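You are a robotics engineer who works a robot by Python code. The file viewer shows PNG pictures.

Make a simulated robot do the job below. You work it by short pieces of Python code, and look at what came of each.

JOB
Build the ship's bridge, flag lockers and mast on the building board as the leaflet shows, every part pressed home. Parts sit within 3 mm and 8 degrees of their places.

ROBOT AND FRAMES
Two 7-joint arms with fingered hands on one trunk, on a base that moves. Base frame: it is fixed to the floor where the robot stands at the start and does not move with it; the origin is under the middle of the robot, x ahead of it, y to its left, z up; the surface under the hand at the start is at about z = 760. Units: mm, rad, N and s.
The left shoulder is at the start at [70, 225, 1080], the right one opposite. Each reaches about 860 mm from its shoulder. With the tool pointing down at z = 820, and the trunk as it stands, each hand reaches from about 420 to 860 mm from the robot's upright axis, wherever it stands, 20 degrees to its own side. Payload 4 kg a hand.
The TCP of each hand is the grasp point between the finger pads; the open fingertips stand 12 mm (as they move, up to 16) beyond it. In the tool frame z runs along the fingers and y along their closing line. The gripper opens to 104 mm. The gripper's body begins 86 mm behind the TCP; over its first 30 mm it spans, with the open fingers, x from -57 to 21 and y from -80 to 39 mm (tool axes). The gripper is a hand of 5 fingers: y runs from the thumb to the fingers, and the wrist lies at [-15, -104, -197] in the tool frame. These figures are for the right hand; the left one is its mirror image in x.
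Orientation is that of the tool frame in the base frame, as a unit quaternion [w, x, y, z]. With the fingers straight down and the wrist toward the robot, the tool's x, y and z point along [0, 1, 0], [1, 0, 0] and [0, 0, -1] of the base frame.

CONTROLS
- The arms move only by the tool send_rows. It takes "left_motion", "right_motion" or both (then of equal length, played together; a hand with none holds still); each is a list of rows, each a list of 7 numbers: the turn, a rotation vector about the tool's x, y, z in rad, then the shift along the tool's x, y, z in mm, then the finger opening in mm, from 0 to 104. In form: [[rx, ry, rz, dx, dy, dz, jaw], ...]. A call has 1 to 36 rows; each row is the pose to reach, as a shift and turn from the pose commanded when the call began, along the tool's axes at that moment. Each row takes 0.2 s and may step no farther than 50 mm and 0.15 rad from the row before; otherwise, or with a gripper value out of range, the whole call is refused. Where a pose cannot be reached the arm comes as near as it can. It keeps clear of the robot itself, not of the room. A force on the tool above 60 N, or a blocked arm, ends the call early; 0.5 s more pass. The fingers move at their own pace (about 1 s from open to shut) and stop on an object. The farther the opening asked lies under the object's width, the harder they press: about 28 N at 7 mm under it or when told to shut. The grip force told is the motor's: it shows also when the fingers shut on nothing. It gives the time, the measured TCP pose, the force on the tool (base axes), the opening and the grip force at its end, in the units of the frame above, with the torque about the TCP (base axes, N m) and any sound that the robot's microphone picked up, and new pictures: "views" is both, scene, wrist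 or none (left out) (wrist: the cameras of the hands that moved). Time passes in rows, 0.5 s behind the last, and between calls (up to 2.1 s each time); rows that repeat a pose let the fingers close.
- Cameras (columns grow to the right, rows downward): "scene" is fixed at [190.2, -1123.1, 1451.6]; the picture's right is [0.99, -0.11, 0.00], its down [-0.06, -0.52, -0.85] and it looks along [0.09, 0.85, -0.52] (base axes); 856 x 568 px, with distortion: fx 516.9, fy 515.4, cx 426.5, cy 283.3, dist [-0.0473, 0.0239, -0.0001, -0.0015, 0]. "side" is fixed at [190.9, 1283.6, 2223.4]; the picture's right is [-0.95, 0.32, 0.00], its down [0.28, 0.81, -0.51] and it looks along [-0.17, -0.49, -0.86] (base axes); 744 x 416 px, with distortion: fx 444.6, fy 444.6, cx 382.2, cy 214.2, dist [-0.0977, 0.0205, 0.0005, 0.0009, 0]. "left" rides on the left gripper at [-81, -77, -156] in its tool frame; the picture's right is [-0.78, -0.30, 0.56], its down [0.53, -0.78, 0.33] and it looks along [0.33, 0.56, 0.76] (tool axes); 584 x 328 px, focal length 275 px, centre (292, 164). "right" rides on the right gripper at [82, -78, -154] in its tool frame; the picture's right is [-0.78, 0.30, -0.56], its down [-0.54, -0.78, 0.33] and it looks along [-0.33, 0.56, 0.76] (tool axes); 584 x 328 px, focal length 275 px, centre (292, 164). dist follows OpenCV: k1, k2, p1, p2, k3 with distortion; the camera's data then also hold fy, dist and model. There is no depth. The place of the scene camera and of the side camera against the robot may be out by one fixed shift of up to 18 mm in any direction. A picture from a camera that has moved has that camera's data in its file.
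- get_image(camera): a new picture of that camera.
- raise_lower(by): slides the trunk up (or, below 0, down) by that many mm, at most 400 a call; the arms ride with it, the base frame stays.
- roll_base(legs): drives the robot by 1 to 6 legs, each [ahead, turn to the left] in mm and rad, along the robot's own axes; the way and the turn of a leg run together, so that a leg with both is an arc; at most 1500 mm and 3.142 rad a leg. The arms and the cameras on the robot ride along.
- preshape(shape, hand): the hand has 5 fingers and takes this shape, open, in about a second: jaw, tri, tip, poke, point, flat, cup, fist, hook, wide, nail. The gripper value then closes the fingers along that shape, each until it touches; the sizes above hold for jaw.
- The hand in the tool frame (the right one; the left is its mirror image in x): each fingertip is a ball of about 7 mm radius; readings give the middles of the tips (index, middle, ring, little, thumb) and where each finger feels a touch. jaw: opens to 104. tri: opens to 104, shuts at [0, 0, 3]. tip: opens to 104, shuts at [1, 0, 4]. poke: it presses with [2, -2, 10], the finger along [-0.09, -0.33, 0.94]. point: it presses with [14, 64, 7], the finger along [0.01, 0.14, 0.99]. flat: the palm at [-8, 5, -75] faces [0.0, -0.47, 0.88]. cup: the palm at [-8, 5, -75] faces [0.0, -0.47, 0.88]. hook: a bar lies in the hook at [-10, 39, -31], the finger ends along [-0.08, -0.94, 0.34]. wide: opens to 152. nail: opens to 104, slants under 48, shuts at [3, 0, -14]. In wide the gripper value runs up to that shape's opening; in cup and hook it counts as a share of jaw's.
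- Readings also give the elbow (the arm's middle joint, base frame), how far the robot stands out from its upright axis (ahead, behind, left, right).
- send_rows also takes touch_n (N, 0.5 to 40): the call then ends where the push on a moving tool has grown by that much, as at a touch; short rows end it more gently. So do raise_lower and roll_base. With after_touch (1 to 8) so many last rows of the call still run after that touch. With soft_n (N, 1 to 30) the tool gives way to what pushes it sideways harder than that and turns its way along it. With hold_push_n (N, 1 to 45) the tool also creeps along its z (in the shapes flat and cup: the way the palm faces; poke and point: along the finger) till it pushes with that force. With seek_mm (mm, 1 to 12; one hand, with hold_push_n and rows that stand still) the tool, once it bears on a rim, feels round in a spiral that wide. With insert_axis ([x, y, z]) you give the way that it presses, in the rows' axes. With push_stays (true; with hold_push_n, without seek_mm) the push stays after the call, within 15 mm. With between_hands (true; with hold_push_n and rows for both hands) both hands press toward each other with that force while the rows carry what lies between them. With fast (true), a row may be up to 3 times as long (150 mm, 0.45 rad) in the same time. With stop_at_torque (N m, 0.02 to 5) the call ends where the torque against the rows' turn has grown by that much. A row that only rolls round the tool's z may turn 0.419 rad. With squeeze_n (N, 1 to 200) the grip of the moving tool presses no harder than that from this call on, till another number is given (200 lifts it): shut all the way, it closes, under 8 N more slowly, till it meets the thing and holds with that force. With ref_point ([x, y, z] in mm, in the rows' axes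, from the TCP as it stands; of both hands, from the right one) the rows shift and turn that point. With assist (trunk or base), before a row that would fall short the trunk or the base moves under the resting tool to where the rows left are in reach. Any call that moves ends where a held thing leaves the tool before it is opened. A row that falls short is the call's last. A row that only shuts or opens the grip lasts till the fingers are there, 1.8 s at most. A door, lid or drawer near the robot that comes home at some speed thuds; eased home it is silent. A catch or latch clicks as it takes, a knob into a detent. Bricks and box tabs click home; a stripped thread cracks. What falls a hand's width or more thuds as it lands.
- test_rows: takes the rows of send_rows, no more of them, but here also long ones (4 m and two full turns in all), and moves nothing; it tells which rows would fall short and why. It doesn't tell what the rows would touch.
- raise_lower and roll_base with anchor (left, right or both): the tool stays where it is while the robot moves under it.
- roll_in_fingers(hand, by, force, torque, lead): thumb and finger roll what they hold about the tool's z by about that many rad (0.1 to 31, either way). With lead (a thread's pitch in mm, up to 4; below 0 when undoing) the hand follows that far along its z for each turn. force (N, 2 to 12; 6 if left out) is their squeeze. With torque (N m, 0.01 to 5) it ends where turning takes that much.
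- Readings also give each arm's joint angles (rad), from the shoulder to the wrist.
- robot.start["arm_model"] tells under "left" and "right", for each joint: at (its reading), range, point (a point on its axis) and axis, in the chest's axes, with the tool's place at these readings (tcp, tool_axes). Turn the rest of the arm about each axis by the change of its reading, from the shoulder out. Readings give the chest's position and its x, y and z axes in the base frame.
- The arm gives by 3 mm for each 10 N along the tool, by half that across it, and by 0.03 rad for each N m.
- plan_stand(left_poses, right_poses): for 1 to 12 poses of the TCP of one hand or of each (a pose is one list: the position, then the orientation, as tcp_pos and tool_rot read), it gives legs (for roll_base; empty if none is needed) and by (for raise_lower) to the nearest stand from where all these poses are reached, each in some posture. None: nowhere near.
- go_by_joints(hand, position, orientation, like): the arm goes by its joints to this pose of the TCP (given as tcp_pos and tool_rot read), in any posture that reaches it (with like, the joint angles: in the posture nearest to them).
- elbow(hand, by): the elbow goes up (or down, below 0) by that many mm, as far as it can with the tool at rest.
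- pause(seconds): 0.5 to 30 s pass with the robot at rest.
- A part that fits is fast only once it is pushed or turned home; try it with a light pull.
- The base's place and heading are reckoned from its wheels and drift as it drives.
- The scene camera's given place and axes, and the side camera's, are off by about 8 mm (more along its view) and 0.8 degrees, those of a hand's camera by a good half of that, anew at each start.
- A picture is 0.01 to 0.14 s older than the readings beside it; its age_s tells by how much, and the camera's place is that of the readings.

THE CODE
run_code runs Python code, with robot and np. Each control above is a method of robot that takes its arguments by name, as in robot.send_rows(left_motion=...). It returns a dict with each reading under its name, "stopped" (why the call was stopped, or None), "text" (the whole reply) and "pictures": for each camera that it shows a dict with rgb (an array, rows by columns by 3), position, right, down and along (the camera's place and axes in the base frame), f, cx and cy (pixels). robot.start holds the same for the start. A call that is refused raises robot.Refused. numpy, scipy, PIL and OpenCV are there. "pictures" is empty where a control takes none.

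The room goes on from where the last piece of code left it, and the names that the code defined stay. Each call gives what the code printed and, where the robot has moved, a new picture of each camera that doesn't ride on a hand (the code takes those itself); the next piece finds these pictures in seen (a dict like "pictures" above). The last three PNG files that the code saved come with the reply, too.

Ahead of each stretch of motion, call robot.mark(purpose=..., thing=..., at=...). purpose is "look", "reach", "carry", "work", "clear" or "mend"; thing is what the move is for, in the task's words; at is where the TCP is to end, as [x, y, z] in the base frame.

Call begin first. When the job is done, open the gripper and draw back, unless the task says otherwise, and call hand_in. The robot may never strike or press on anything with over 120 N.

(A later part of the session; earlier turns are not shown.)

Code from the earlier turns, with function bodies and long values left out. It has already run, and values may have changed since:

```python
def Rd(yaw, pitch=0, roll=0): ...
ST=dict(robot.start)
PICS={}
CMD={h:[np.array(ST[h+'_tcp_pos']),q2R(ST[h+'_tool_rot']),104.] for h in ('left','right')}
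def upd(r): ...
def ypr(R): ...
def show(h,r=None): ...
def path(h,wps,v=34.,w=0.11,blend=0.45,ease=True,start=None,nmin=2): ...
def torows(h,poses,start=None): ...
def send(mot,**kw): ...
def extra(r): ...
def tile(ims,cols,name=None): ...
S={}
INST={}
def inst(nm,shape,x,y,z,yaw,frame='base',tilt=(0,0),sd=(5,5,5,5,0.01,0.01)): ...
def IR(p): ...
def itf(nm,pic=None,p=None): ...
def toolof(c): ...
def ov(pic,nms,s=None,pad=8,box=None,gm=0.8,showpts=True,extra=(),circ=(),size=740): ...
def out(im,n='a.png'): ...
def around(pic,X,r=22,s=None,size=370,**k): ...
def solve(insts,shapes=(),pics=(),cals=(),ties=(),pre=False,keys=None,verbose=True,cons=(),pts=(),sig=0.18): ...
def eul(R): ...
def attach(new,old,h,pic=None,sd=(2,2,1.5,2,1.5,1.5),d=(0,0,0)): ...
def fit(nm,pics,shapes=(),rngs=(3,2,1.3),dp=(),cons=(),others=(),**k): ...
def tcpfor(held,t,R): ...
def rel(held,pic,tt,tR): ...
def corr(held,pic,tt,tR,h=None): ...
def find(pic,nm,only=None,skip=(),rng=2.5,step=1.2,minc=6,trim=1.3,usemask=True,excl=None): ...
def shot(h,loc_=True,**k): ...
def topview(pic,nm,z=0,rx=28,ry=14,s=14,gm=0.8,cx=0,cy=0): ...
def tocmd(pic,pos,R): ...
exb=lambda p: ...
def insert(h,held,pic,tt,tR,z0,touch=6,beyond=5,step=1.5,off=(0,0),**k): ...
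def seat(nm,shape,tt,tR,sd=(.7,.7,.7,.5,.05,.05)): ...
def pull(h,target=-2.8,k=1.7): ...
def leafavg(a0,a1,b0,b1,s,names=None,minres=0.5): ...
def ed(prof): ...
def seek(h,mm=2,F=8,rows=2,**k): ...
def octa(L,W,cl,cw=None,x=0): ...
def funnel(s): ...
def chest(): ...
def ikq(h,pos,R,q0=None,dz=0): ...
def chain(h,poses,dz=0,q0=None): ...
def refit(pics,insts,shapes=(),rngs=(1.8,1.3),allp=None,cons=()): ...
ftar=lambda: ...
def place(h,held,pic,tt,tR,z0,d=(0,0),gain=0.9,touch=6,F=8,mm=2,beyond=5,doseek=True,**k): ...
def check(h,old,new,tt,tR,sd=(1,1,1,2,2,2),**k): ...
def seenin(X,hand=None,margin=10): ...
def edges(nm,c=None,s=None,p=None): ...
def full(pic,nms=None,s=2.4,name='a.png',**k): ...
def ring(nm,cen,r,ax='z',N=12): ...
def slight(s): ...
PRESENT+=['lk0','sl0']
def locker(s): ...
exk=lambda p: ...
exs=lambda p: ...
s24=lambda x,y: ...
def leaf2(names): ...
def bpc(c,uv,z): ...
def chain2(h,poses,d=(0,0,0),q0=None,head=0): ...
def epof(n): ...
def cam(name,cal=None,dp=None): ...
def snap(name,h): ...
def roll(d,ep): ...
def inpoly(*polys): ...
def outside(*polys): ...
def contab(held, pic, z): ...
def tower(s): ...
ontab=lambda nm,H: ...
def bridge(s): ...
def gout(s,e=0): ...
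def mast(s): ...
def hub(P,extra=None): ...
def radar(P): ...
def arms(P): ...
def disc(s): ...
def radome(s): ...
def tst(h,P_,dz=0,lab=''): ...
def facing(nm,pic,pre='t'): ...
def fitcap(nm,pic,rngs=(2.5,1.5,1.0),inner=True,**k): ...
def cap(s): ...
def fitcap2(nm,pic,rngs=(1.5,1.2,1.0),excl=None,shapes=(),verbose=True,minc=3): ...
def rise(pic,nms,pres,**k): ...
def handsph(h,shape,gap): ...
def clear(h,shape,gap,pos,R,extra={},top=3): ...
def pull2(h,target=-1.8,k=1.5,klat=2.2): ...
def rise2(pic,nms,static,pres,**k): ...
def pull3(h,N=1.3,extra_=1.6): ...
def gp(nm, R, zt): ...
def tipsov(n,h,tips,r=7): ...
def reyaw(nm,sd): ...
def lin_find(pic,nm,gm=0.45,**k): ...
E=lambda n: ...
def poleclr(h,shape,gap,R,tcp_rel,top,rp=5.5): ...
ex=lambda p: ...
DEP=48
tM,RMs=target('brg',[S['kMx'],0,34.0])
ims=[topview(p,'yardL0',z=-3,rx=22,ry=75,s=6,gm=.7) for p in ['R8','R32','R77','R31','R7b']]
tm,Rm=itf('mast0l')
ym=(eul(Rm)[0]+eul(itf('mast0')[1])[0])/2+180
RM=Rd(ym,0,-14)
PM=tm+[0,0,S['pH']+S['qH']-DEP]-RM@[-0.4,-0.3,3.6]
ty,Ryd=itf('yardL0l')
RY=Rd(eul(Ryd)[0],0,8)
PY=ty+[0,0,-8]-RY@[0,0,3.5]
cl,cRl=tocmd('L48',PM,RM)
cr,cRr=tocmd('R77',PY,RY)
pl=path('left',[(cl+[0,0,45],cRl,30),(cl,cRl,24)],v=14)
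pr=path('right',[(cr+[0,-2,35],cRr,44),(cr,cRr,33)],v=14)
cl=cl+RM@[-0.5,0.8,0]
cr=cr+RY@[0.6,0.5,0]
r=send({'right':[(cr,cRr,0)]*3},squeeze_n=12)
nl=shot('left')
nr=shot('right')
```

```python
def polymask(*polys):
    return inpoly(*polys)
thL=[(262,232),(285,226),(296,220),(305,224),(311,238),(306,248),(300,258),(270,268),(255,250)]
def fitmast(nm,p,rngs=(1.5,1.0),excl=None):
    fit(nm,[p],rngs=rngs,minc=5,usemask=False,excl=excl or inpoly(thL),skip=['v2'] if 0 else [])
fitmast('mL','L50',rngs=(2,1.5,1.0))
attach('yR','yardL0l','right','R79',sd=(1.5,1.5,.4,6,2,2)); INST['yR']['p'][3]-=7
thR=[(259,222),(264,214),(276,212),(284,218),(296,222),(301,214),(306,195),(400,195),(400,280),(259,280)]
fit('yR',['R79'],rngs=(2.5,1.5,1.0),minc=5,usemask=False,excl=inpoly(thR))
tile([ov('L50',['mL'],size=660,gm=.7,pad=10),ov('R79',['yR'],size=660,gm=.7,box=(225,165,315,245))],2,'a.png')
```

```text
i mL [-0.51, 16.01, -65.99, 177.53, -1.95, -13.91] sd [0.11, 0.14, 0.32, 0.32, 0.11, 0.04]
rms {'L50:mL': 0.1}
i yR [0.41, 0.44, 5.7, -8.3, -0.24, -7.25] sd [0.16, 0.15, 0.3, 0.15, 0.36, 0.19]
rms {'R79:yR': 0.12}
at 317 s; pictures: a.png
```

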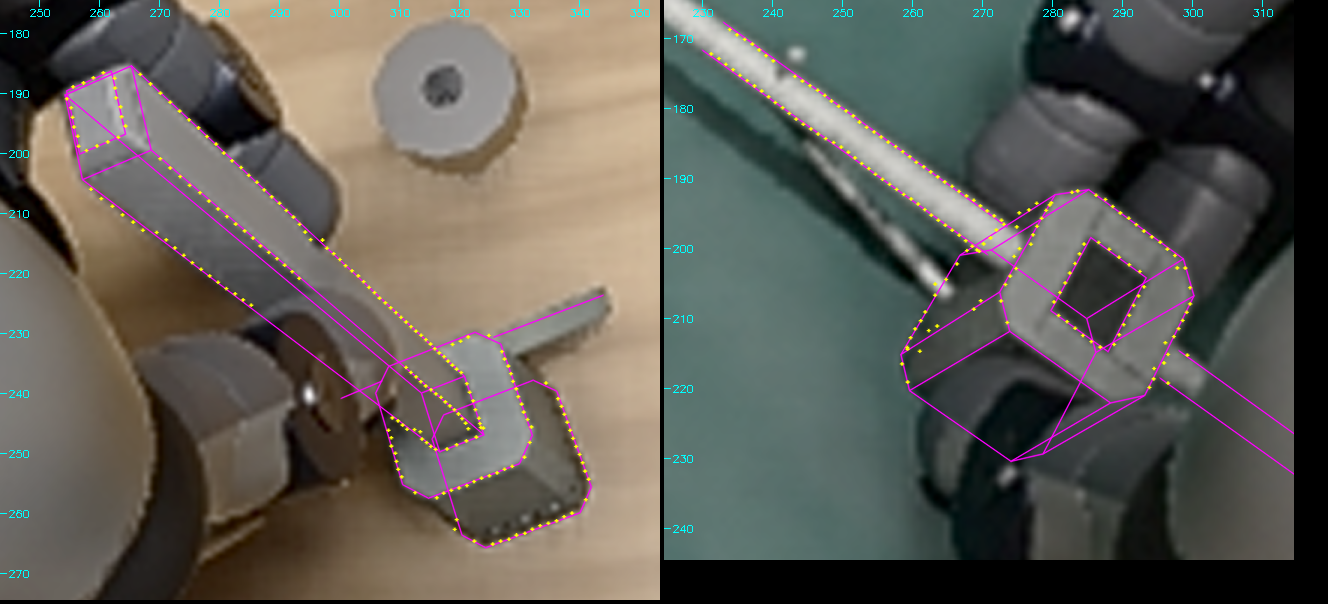

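```python
pM,RMh=tcpfor('mL',tM,RMs); print(pM,ypr(RMh))
tY=tM+[0,0,26+24.0]; pY,RYh=tcpfor('yR',tY,RMs); print(pY,ypr(RYh))
offL=np.array([-1.2,0.5,2.0])
pl0,Rl0,_=CMD['left']; pr0,Rr0,_=CMD['right']
wl=[(pl0+[0,0,75],Rl0,0),((635,150,1020),Rd(-45,0,-14),0),(pM+offL+[0,0,52],RMh,0),(pM+offL+[0,0,13],RMh,0)]
wr=[(pr0+[0,0,70],Rr0,0),((580,-320,960),Rd(35,0,8),0),((640,-215,1010),RYh,0)]
pl=path('left',wl,v=26,w=0.095); pr=path('right',wr,v=22,w=0.08)
print(len(pl),len(pr))
for h,ps in(('right',pr),('left',pl)): print(robot.test_rows(**{h+'_motion':torows(h,ps)})['text'][:200].split('\n')[0])
tst('right',[((580,-320,960),Rd(35,0,8)),((640,-215,1010),RYh),(pY+[0,0,110],RYh),(pY,RYh)])
print([ (p.round(0).tolist()) for p,R,j in pl])
```

```text
[618.6 -47.8 971.5] [-98.2   1.3 -14. ]
[617.8 -49.1 947.8] [87.2  0.8  7.2]
25 27
every row is in reach
every row is in reach
 0 every row is in reach
[[647.0, 285.0, 873.0], [647.0, 285.0, 896.0], [647.0, 285.0, 920.0], [646.0, 278.0, 939.0], [645.0, 267.0, 952.0], [644.0, 251.0, 961.0], [643.0, 236.0, 970.0], [641.0, 221.0, 979.0], [640.0, 205.0, 988.0], [639.0, 190.0, 997.0], [637.0, 175.0, 1006.0], [636.0, 159.0, 1014.0], [634.0, 141.0, 1019.0], [633.0, 122.0, 1021.0], [631.0, 103.0, 1021.0], [629.0, 83.0, 1022.0], [627.0, 63.0, 1022.0], [626.0, 44.0, 1023.0], [624.0, 24.0, 1023.0], [622.0, 4.0, 1024.0], [620.0, -15.0, 1025.0], [619.0, -35.0, 1025.0], [617.0, -47.0, 1015.0], [617.0, -47.0, 994.0], [617.0, -47.0, 986.0]]
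at 317 s; pictures: scene, side
```

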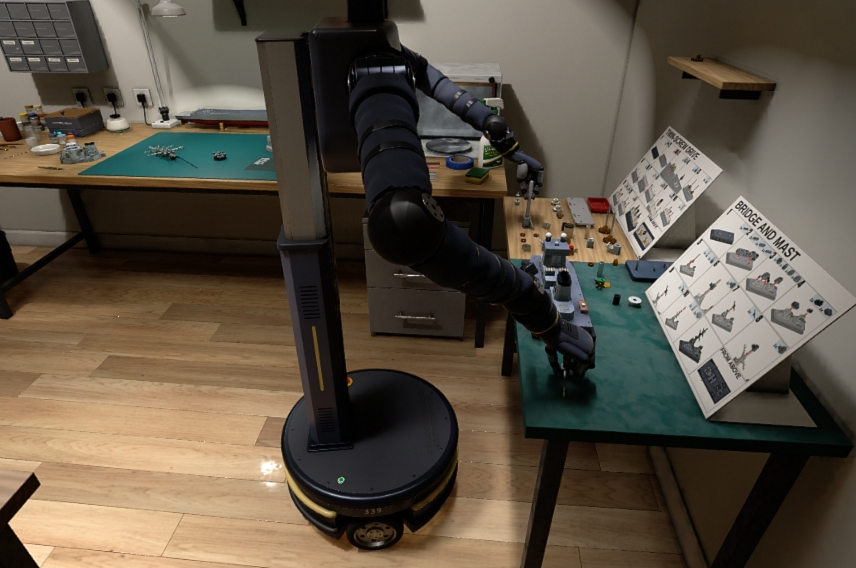

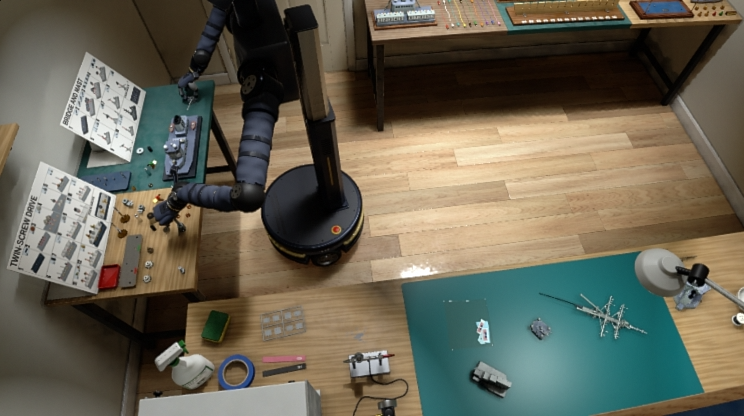

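```python
wl[-1]=(pM+offL+[0,0,27],RMh,0)
pl=path('left',wl,v=25,w=0.095); pr=path('right',wr,v=24,w=0.09); print(len(pl),len(pr))
robot.mark(purpose='carry',thing='mast',at=[float(x) for x in pM])
r=send({'left':pl,'right':pr}); show('left'); show('right'); extra(r)
print(ST['left_fingertips'],r.get('left_touch'),ST['right_fingertips'],r.get('right_touch'))
PRESENT.append('mL'); nl=shot('left'); PRESENT.remove('mL'); PICS[nl]['present'].remove('mL'); nr=shot('right')
I=INST['mL']; INST['mL2']=dict(I,p=I['p'].copy(),p0=I['p'].copy(),sd=np.array([2,2,.4,2,2,2.])); fitmast('mL2',nl,rngs=(3,2,1.5,1))
d,e=rel('mL2',nl,tM,RMs)
t,R=itf('mL2',cam(nl)); inst('_m','mast',*t,0); INST['_m']['p'][3:]=eul(R)
full(nr,['_m','brg','radP','radS','deck'],name='b.png')
tile([ov(nl,['mL2','radP','radS'],size=660,gm=.6,pad=20),ov(nr,['_m','radP','radS'],size=660,gm=.6,pad=10)],2,'a.png')
```

```text
24 24
left t 322.2 pos [ 618.7  -48.5 1000.2] ypr [-98.2   1.8 -14.3] F [-0.2, -0.6, -0.3] M [0.01, 0.01, -0.02] gap 6.8 grip 7.1 stopped None
   q [1.332, 0.316, -1.445, 1.365, 1.967, -1.201, -0.721] chest [140.3, -0.7, 1259.8]
right t 322.2 pos [ 643.3 -215.4 1010.8] ypr [87.3  1.   7.4] F [0.8, 0.4, 0.0] M [-0.03, -0.01, 0.0] gap 13.3 grip 8.2 stopped None
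   q [0.929, 0.826, -0.785, 1.567, 1.749, -1.536, -0.895] chest [140.3, -0.7, 1259.8]
  >> left joints allow a turn about the tool's z of: [1.222, -3.491]
  >> right joints allow a turn about the tool's z of: [3.665, -2.269]
[[-1.0, 8.2, 4.3], [9.3, -2.2, -57.5], [26.5, -4.1, -65.0], [37.3, -5.0, -69.9], [0.4, -10.2, 2.7]] [[-1.1, 5.0, 4.0], None, None, None, [-0.2, -4.4, 2.6]] [[7.6, 12.3, 4.5], [-9.7, 13.3, 4.1], [-24.9, -4.0, -65.7], [-36.6, -5.6, -69.9], [0.6, -15.1, 2.9]] [[5.1, 7.5, 2.0], [-7.5, 7.3, 3.8], None, None, [0.4, -9.3, 3.5]]
d L51 [-0.1, -0.94, 0.56, -0.18, 1.28, -1.08] sd [0.44, 0.3, 0.21, 0.13, 0.12, 0.16]
rms {'L51:deck': 0.05, 'L51:fdh': 0.07, 'L51:adh': 0.12, 'L51:tow': 0.26, 'L51:brg': 0.17}
map 37 0.03
true-cmd [0.95, -1.3, -1.86] [-0.13, 0.52, -0.35]
d R80 [-0.06, 0.54, 1.22, -0.17, -0.34, 0.1] sd [0.51, 0.29, 0.28, 0.17, 0.17, 0.15]
rms {'R80:deck': 0.07, 'R80:fdh': 0.08, 'R80:adh': 0.09, 'R80:tow': 0.12, 'R80:brg': 0.14}
map 48 0.05
true-cmd [2.87, -2.23, 0.57] [0.08, 0.14, 0.14]
i mL2 [-1.22, 15.3, -64.92, 177.7, -2.03, -13.59] sd [0.1, 0.14, 0.32, 0.32, 0.1, 0.04]
rms {'L51:mL2': 0.11}
part - target (target axes): [-0.74, 0.95, 28.35] yaw,pitch,roll [0.01, 0.42, 0.66]
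at 322 s; pictures: scene, side, b.png, a.png
```

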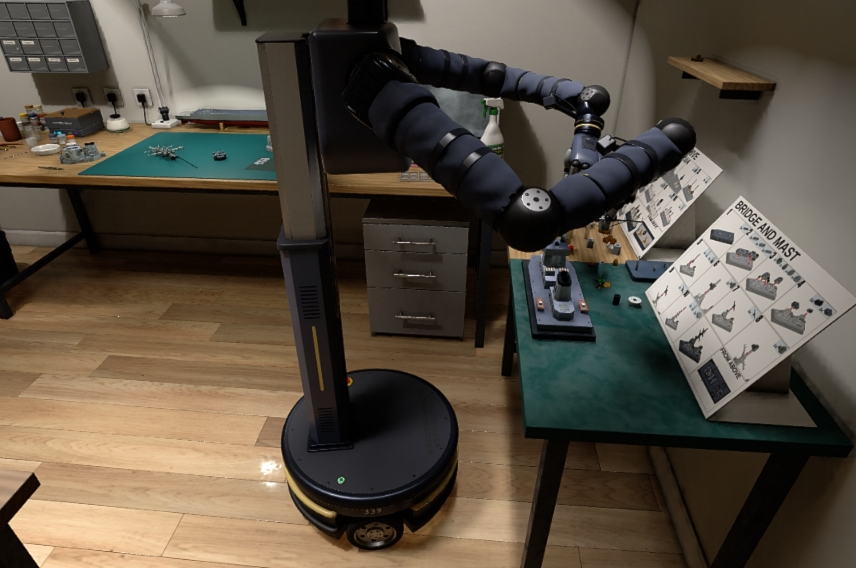

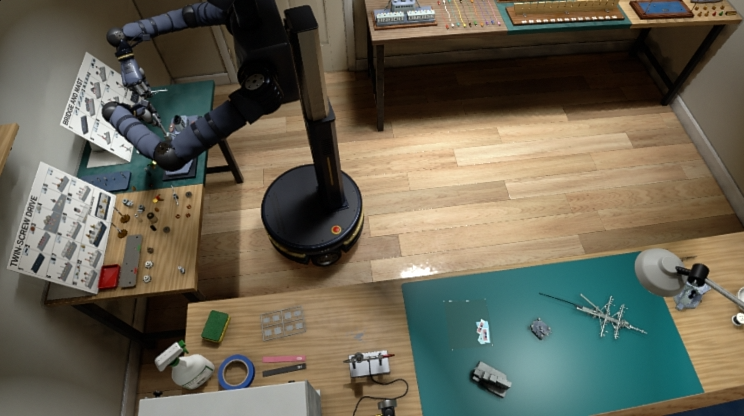

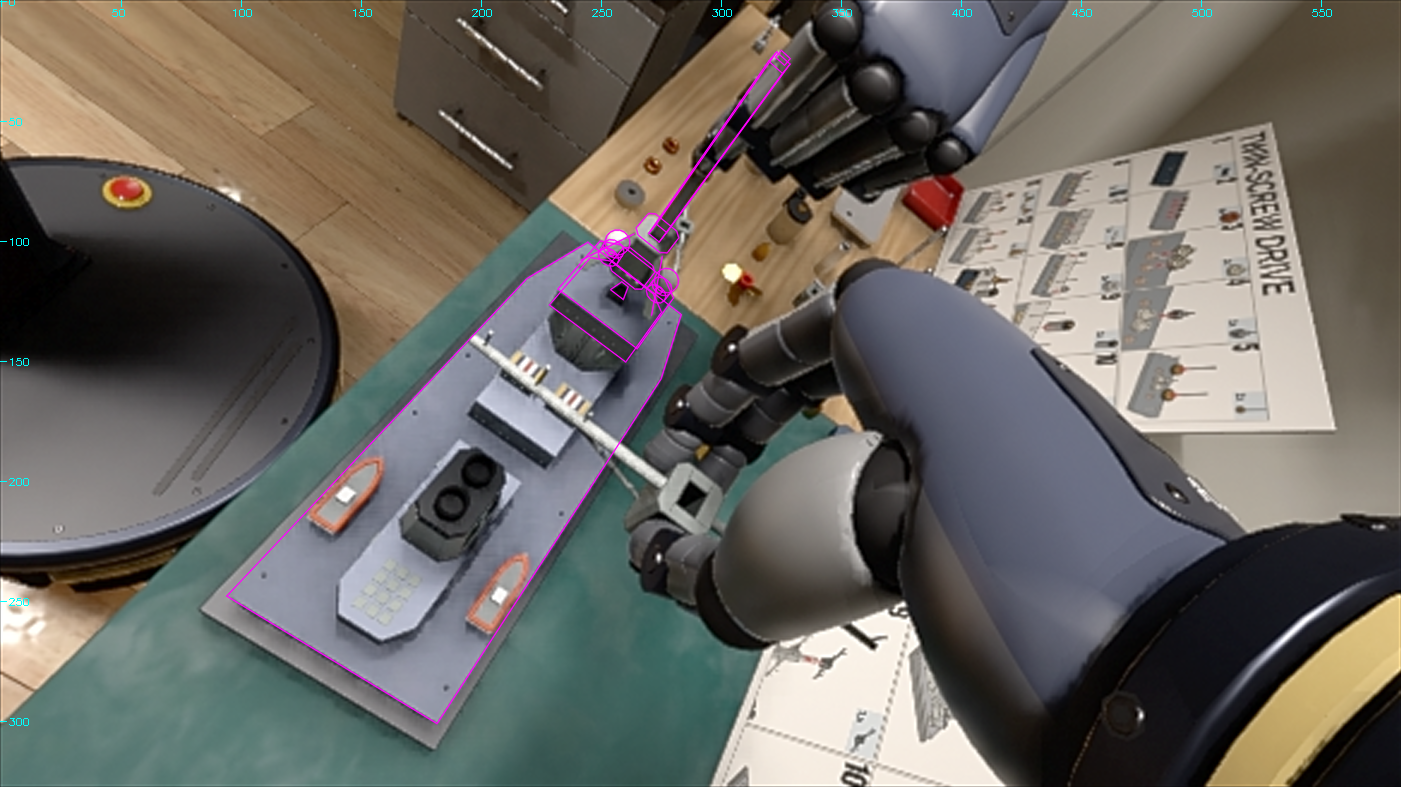

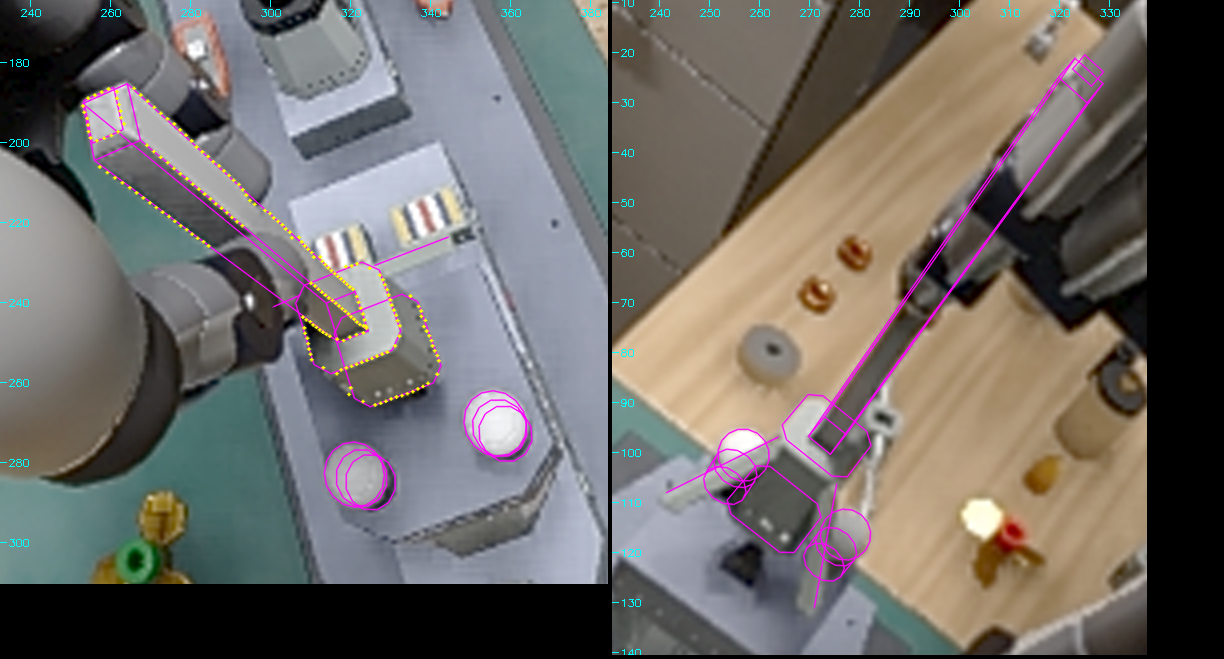

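```python
def joint(nm,held,pL,pR,exL,exR,sd=(1.5,1.5,1.5,2,1,1),rngs=(2,1.2,1.0),onlyR=None,onlyL=None):
    """base-frame copy of a held part, fitted in its own hand's picture pL and the other's pR"""
    t,R=itf(held,cam(pL)); e=eul(R); inst(nm,INST[held]['shape'],*t,e[0],tilt=(e[1],e[2]),sd=sd)
    for rg in rngs:
        find(pL,nm,rng=rg,minc=5,usemask=False,excl=exL,only=onlyL); find(pR,nm,rng=rg,minc=5,usemask=False,excl=exR,only=onlyR)
        solve([nm],keys=[(pL,nm),(pR,nm)],verbose=rg==rngs[-1])
    print('moved',(INST[nm]['p']-INST[nm]['p0']).round(2))
joint('_m','mL2','L51','R80',inpoly(thL),lambda p:p[:,1]<74)
t,R=itf('_m'); print('top',(RMs.T@(t-tM)).round(2),eul(RMs.T@R).round(2),'bottom',(RMs.T@(t-R[:,2]*34-tM+[0,0,34])).round(2))
tile([ov('L51',['_m'],size=660,gm=.6,pad=5),ov('R80',['_m','brg'],size=660,gm=.6,box=(228,70,300,152))],2,'a.png')
```

```text
i _m [617.12, -49.8, 930.6, 79.33, 0.2, 0.82] sd [0.03, 0.04, 0.09, 0.28, 0.03, 0.03]
rms {'L51:_m': 0.14, 'R80:_m': 0.15}
moved [ 0.1 -0.5 -1.3  0.4 -0.2  0.2]
top [-1.1  0.7 27.1] [0.4 0.2 0.8] bottom [-1.3  1.2 27.1]
at 322 s; pictures: a.png
```

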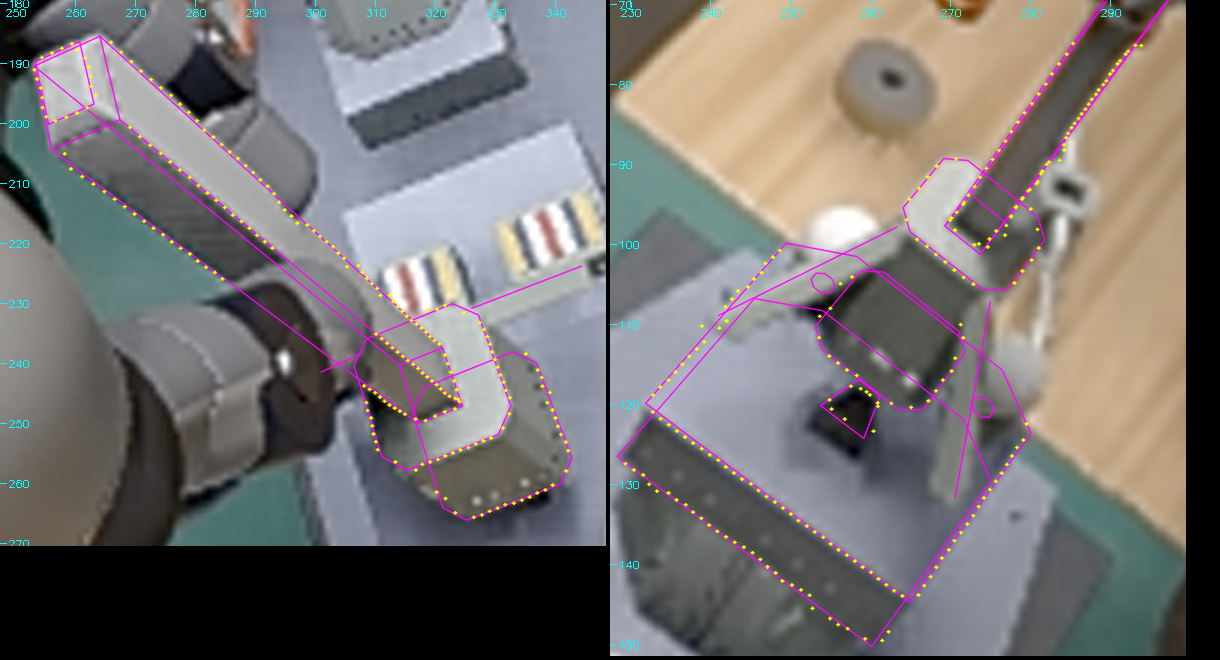

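```python
attach('mL3','_m','left','L51',sd=(.5,.5,.3,1,.5,.5))
robot.mark(purpose='carry',thing='mast',at=[float(x) for x in pM])
cp,cR=corr('mL3','L51',tM+[0,0,10],RMs)
r=send({'left':path('left',[(cp+[0,0,9],cR,0),(cp,cR,0)],v=6)},touch_n=2.5); show('left'); extra(r)
PRESENT.append('mL3'); nl=shot('left',verbose=False); PRESENT.remove('mL3'); PICS[nl]['present'].remove('mL3')
PRESENT.append('mL3'); nr=shot('right',static=['deck','fdh','adh','tow'],verbose=False); PRESENT.remove('mL3'); PICS[nr]['present'].remove('mL3')
joint('_m','mL3',nl,nr,inpoly(thL),lambda p:p[:,1]<86)
t,R=itf('_m'); print('top',(RMs.T@(t-tM)).round(2),eul(RMs.T@R).round(2),'bottom',(RMs.T@(t-R[:,2]*34-tM+[0,0,34])).round(2))
tile([ov(nl,['_m','radP','radS'],size=660,gm=.6,pad=5),ov(nr,['_m','brg'],size=660,gm=.6,box=(228,80,300,152))],2,'a.png')
```

```text
left t 323.6 pos [618.2 -47.3 981.3] ypr [-98.1   1.6 -13.4] F [-0.8, -0.7, 0.2] M [0.02, -0.02, -0.02] gap 6.8 grip 7.2 stopped None
   q [1.304, 0.321, -1.454, 1.367, 1.939, -1.176, -0.74] chest [140.3, -0.6, 1259.8]
  >> left joints allow a turn about the tool's z of: [1.222, -3.665]
i _m [617.99, -48.25, 913.42, 79.25, 0.11, 0.01] sd [0.03, 0.04, 0.09, 0.29, 0.04, 0.03]
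rms {'L52:_m': 0.12, 'R81:_m': 0.16}
moved [-0.1 -0.   0.  -0.1  0.   0. ]
top [0.5 0.2 9.9] [0.3 0.1 0. ] bottom [0.5 0.2 9.9]
at 324 s; pictures: scene, side, a.png
```

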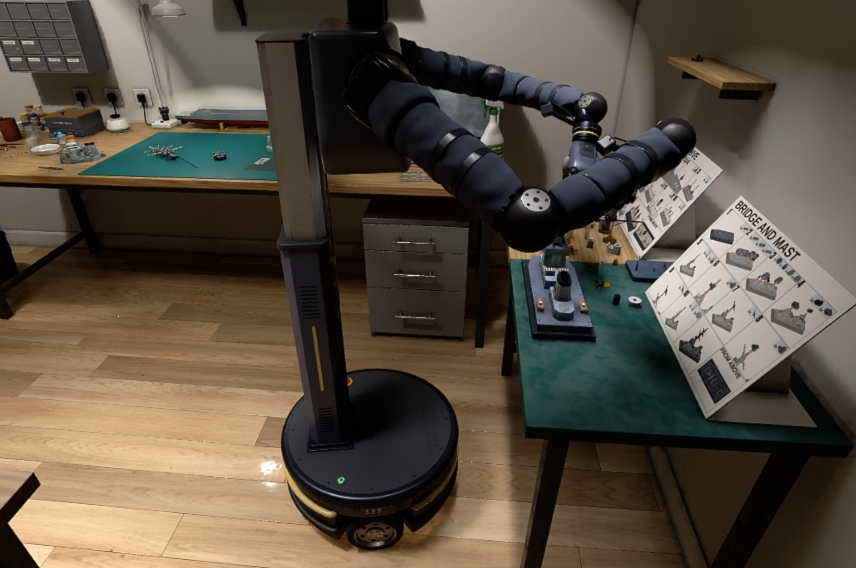

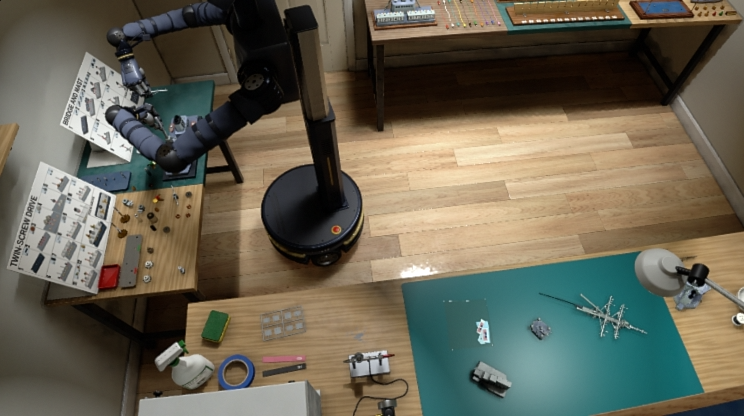

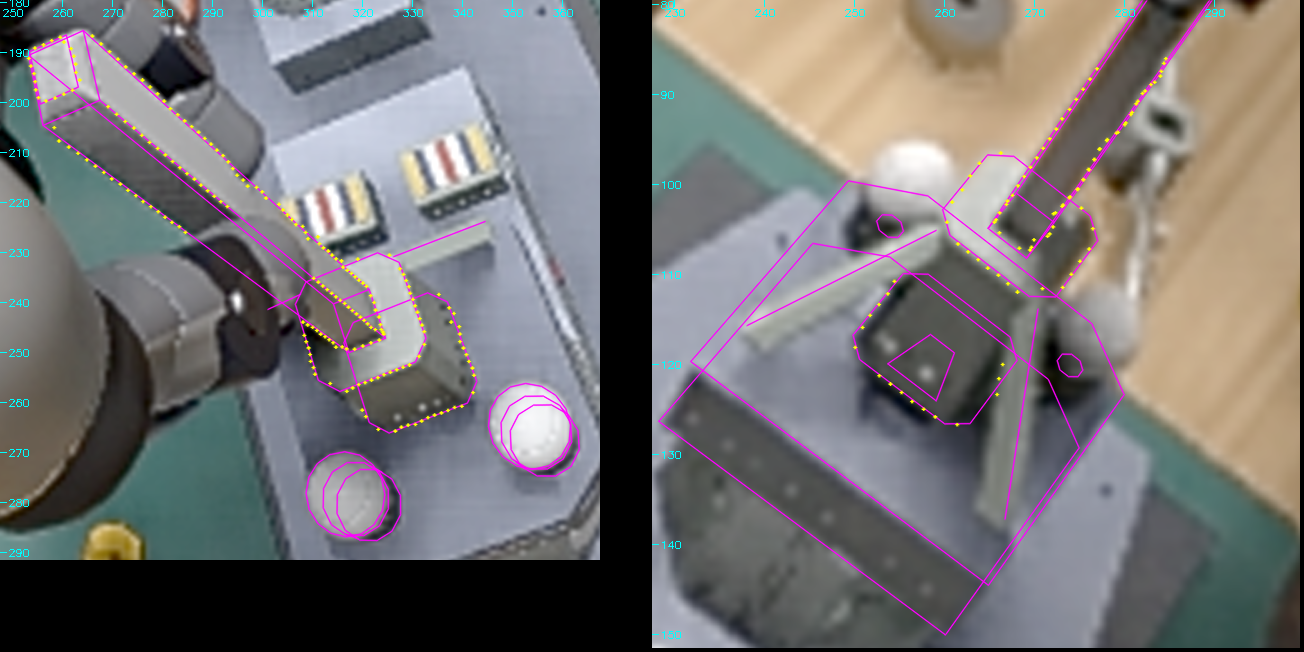

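```python
attach('mL4','_m','left',nl,sd=(.5,.5,.3,1,.5,.5))
robot.mark(purpose='work',thing='mast',at=[float(x) for x in pM])
r=insert('left','mL4',nl,tM,RMs,8.5,touch=6,beyond=6,off=(0.1,0.05))
print(ST['left_fingertips'],r.get('left_touch'))
PRESENT.append('mL4'); nl=shot('left',static=['deck','fdh','adh'],verbose=False); PRESENT.remove('mL4'); PICS[nl]['present'].remove('mL4')
PRESENT.append('mL4'); nr=shot('right',static=['deck','fdh','adh'],verbose=False); PRESENT.remove('mL4'); PICS[nr]['present'].remove('mL4')
joint('_m','mL4',nl,nr,inpoly(thL),lambda p:p[:,1]<90,rngs=(3,2,1.2,1))
t,R=itf('_m'); print('top',(RMs.T@(t-tM)).round(2),eul(RMs.T@R).round(2),'bottom',(RMs.T@(t-R[:,2]*34-tM+[0,0,34])).round(2))
tile([ov(nl,['_m','radP','radS'],size=660,gm=.6,pad=5),ov(nr,['_m','brg'],size=660,gm=.6,box=(228,80,300,152))],2,'a.png')
```

```text
STOPPED: stopped in row 11 (left hand): the force on the tool changed by as much as was asked; the commanded pose now lies on the row's line, as far along as the tool got
left t 326.6 pos [618.1 -47.1 970.9] ypr [-98.6   1.4 -13.5] F [1.5, -0.7, 1.6] M [0.02, 0.04, 0.0] gap 7.0 grip 7.0 stopped stopped in row 11 (left hand): the force on the tool changed by as much as was asked; the commanded pose now lies on the row's line, as far along as the tool got
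   q [1.288, 0.307, -1.457, 1.349, 1.925, -1.178, -0.756] chest [140.1, -0.6, 1259.8]
  >> left joints allow a turn about the tool's z of: [1.222, -3.491]
  >> heard: snap
  >> stopped in row 11 (left hand): the force on the tool changed by as much as was asked; the commanded pose now lies on the row's line, as far along as the tool got
by the readings the part is -0.5 above its seat
[[-1.0, 8.2, 4.3], [9.3, -2.2, -57.5], [26.5, -4.1, -65.0], [37.3, -5.0, -69.9], [0.4, -10.2, 2.7]] [[-0.9, 5.1, 3.3], None, None, None, [-0.4, -4.1, 2.5]]
i _m [618.09, -49.02, 903.54, 78.95, -0.29, -0.01] sd [0.03, 0.04, 0.09, 0.28, 0.03, 0.03]
rms {'L53:_m': 0.13, 'R82:_m': 0.16}
moved [ 0.2 -0.1  0.7  0.2  0.1 -0.1]
top [-0.2 -0.1 -0. ] [-0.  -0.3 -0. ] bottom [-0.  -0.1 -0. ]
at 327 s; pictures: scene, side, a.png
```

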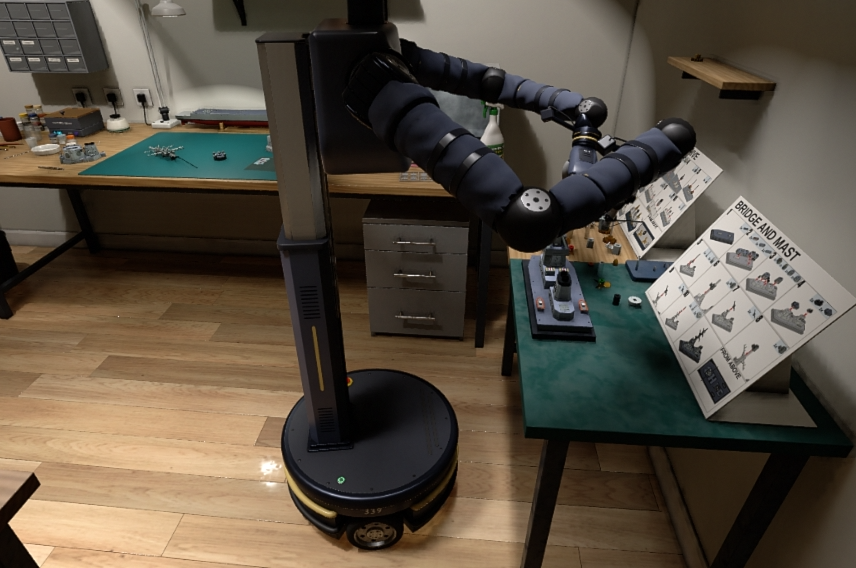

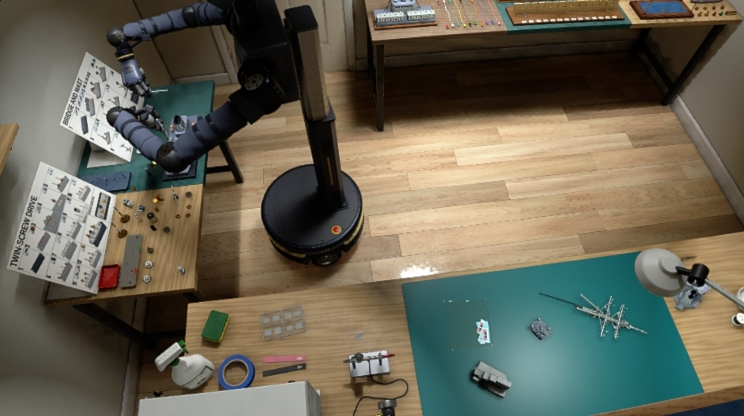

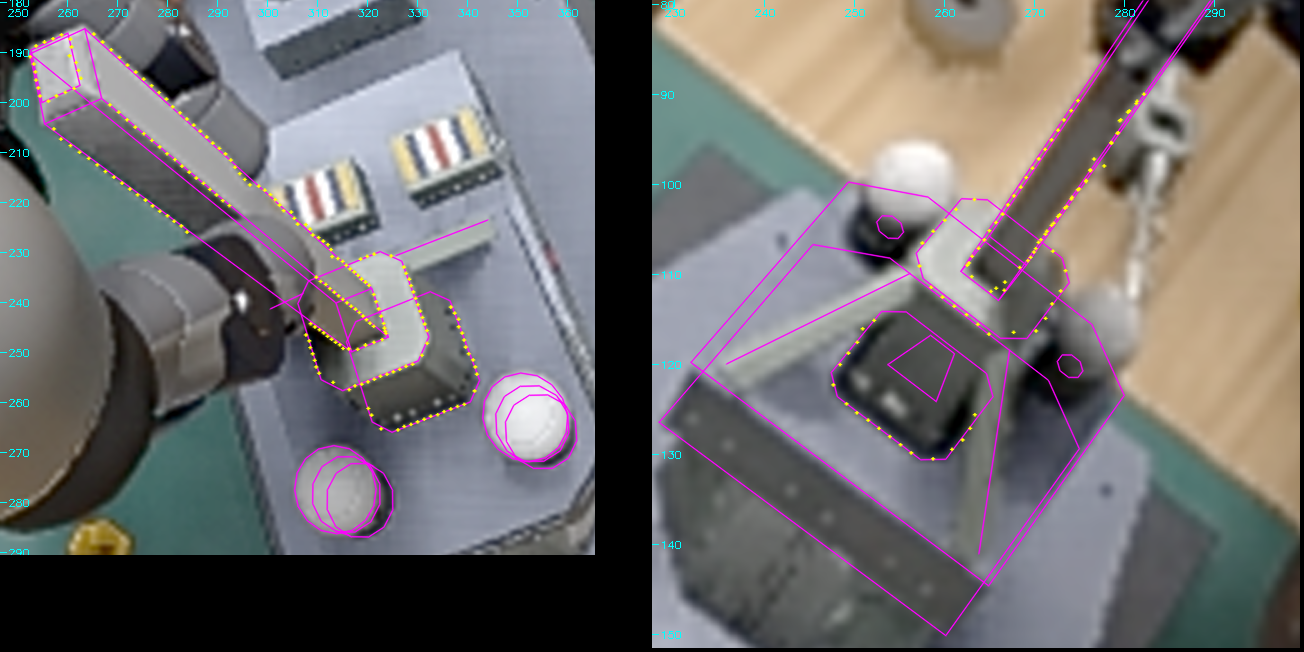

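```python
seat('mast','mast',tM,RMs)
tA0,RA0=itf('colA0'); yA=eul(RA0)[0]-90
EX={'colB':(itf('colB0')[0][:2],12,781.5),'colBr':(itf('colB0')[0][:2]+itf('colB0')[1][:2,0]*15,10,780)}
for rl in(-18,-22,-25,-28):
    RA=Rd(yA,0,rl); PA=tA0+[0,0,-10]-RA@[0,0,3.5]
    print(rl,poleclr('left','tri',15,Rd(0,0,rl),np.array([0,0,-10.])-Rd(0,0,rl)@[0,0,3.5],87.5,rp=4.5),[clear('left','tri',g_,PA+[0,0,a],RA,EX) for a,g_ in((0,15),(0,24),(40,30),(100,60))])
RA=Rd(yA,0,-25); PA=tA0+[0,0,-10]-RA@[0,0,3.5]
tA=tM+[0,0,26.]; RA2=Rd(eul(RMs)[0]-90,0,-25); PA2=tA+[0,0,-10]-RA2@[0,0,3.5]
tst('left',[(CMD['left'][0]+[0,0,75],CMD['left'][1]),((720,60,1030),Rd(-30,0,-18)),(PA+[0,0,105],RA),(PA,RA),(PA+[0,0,100],RA),(PA2+[20,60,130],RA2),(PA2+[0,0,125],RA2),(PA2+[0,0,60],RA2),(PA2,RA2)])
print(PA,PA2)
```

```text
-18 (np.float64(8.0), [-2.0, -10.0, -102.0, 20.0]) [[('colB', 14.3), ('shaft2', 15.7), ('colBr', 17.9)], [('shaft2', 14.0), ('colB', 14.3), ('gear2', 15.5)], [('shaft2', 10.9), ('gear2', 37.8), ('cone', 40.8)], [('shaft2', 25.8), ('leaf2', 64.7), ('shaft1', 66.3)]]
-22 (np.float64(13.9), [-2.0, 18.0, -92.0, 20.0]) [[('colB', 10.2), ('colBr', 14.0), ('shaft2', 14.1)], [('colB', 10.2), ('shaft2', 12.0), ('colBr', 14.0)], [('shaft2', 8.4), ('gear2', 37.4), ('cone', 40.8)], [('shaft2', 25.9), ('shaft1', 65.0), ('leaf2', 65.2)]]
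-25 (np.float64(14.7), [-0.0, -28.0, -18.0, 10.0]) [[('colB', 7.2), ('colBr', 11.2), ('shaft2', 13.2)], [('colB', 7.2), ('shaft2', 10.7), ('colBr', 11.2)], [('shaft2', 6.9), ('gear2', 37.2), ('sleeve2', 39.9)], [('shaft2', 25.6), ('shaft1', 63.8), ('leaf2', 65.6)]]
-28 (np.float64(15.0), [-0.0, -28.0, -18.0, 10.0]) [[('colB', 4.2), ('colBr', 8.6), ('shaft2', 12.5)], [('colB', 4.2), ('colBr', 8.6), ('shaft2', 9.7)], [('shaft2', 5.5), ('gear2', 36.9), ('sleeve2', 37.8)], [('shaft2', 25.4), ('shaft1', 62.5), ('leaf2', 65.9)]]
 0 every row is in reach
[850.9  91.8 778.5] [618.3 -47.4 922.7]
at 327 s; pictures: scene, side
```

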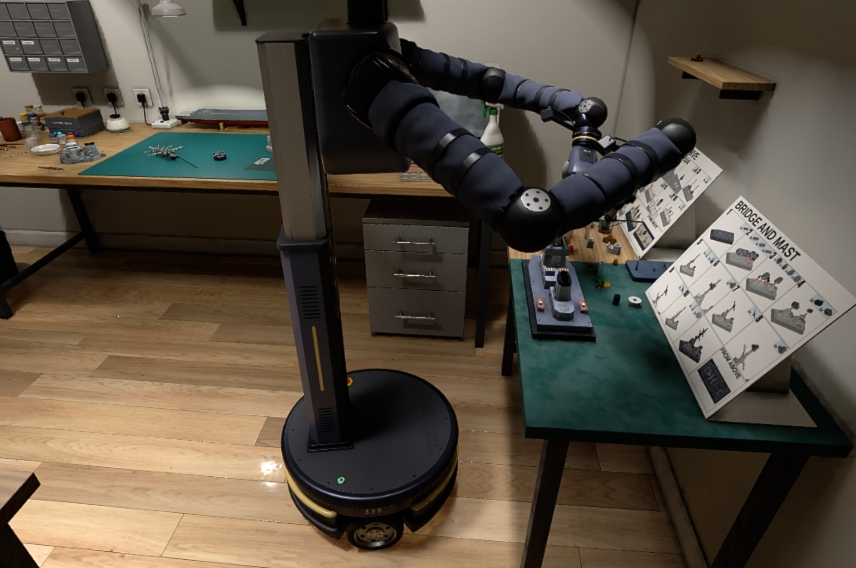

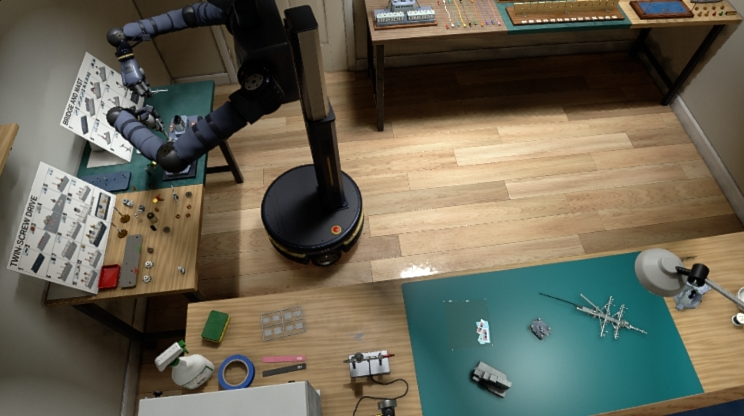

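```python
RA=Rd(yA,0,-22); PA=tA0+[0,0,-10]-RA@[0,0,3.5]
robot.mark(purpose='clear',thing='mast',at=[618.,-47.,1050.])
p,R,_=CMD['left']
ps=[(p,R,26),(p+[0,0,1],R,26)]
ps+=path('left',[(p+[0,0,88],R,28),((720,50,1030),Rd(-35,0,-18),60),(PA+[-6,-14,100],RA,104)],start=list(ps[-1]),v=30,w=0.13,blend=0.3)
print(len(ps),[ (q.round(0).tolist()) for q,_,_ in ps[:9]])
r=send({'left':ps}); show('left'); extra(r)
robot.mark(purpose='reach',thing='collar with the long platform',at=[float(x) for x in PA])
r=upd(robot.preshape(shape='tri',hand='left')); extra(r); CMD['left'][2]=104
nl=shot('left'); nr=shot('right',static=['deck','fdh','adh'],verbose=False)
full(nl,['colA0','colB0','yardS0'],name='a.png')
PICS[nr]['present'].remove('mast'); I=INST['mast']; INST['_m']=dict(I,p=I['p'].copy(),p0=I['p'].copy(),sd=np.array([.3,.3,.3,1,1,1])); fit('_m',[nr],rngs=(2,1.2),minc=5,usemask=False); print(INST['_m']['p']-I['p']); PICS[nr]['present'].append('mast')
out(ov(nr,['mast','brg'],size=800,gm=.7),'b.png')
```

```text
27 [[617.0, -47.0, 973.0], [617.0, -47.0, 974.0], [617.0, -47.0, 983.0], [617.0, -47.0, 1009.0], [617.0, -47.0, 1039.0], [622.0, -43.0, 1056.0], [632.0, -33.0, 1056.0], [644.0, -22.0, 1053.0], [656.0, -11.0, 1049.0]]
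left t 333.3 pos [844.2  79.1 873.7] ypr [ 52.   -0.4 -21.8] F [-0.4, -0.1, -0.1] M [0.02, -0.01, 0.02] gap 101.6 grip 0.1 stopped None
   q [1.159, 0.206, -1.534, 1.07, 0.483, -1.243, 2.149] chest [140.3, -0.5, 1259.5]
  >> left joints allow a turn about the tool's z of: [2.443, -0.873]
d L54 [-0.29, -0.08, -0.75, -0.17, -1.17, 0.15] sd [0.66, 0.7, 0.6, 0.22, 0.16, 0.21]
rms {}
map 71 0.07
true-cmd [-0.64, -1.68, -4.57] [0.06, -0.48, 0.13]
i _m [618.19, -48.92, 903.71, 80.68, 0.49, 0.11] sd [0.06, 0.2, 0.22, 0.43, 0.14, 0.05]
rms {'R83:_m': 0.11}
[ 0.1 -0.1  0.2  1.7  0.5  0.1]
at 334 s; pictures: scene, side, a.png, b.png
```

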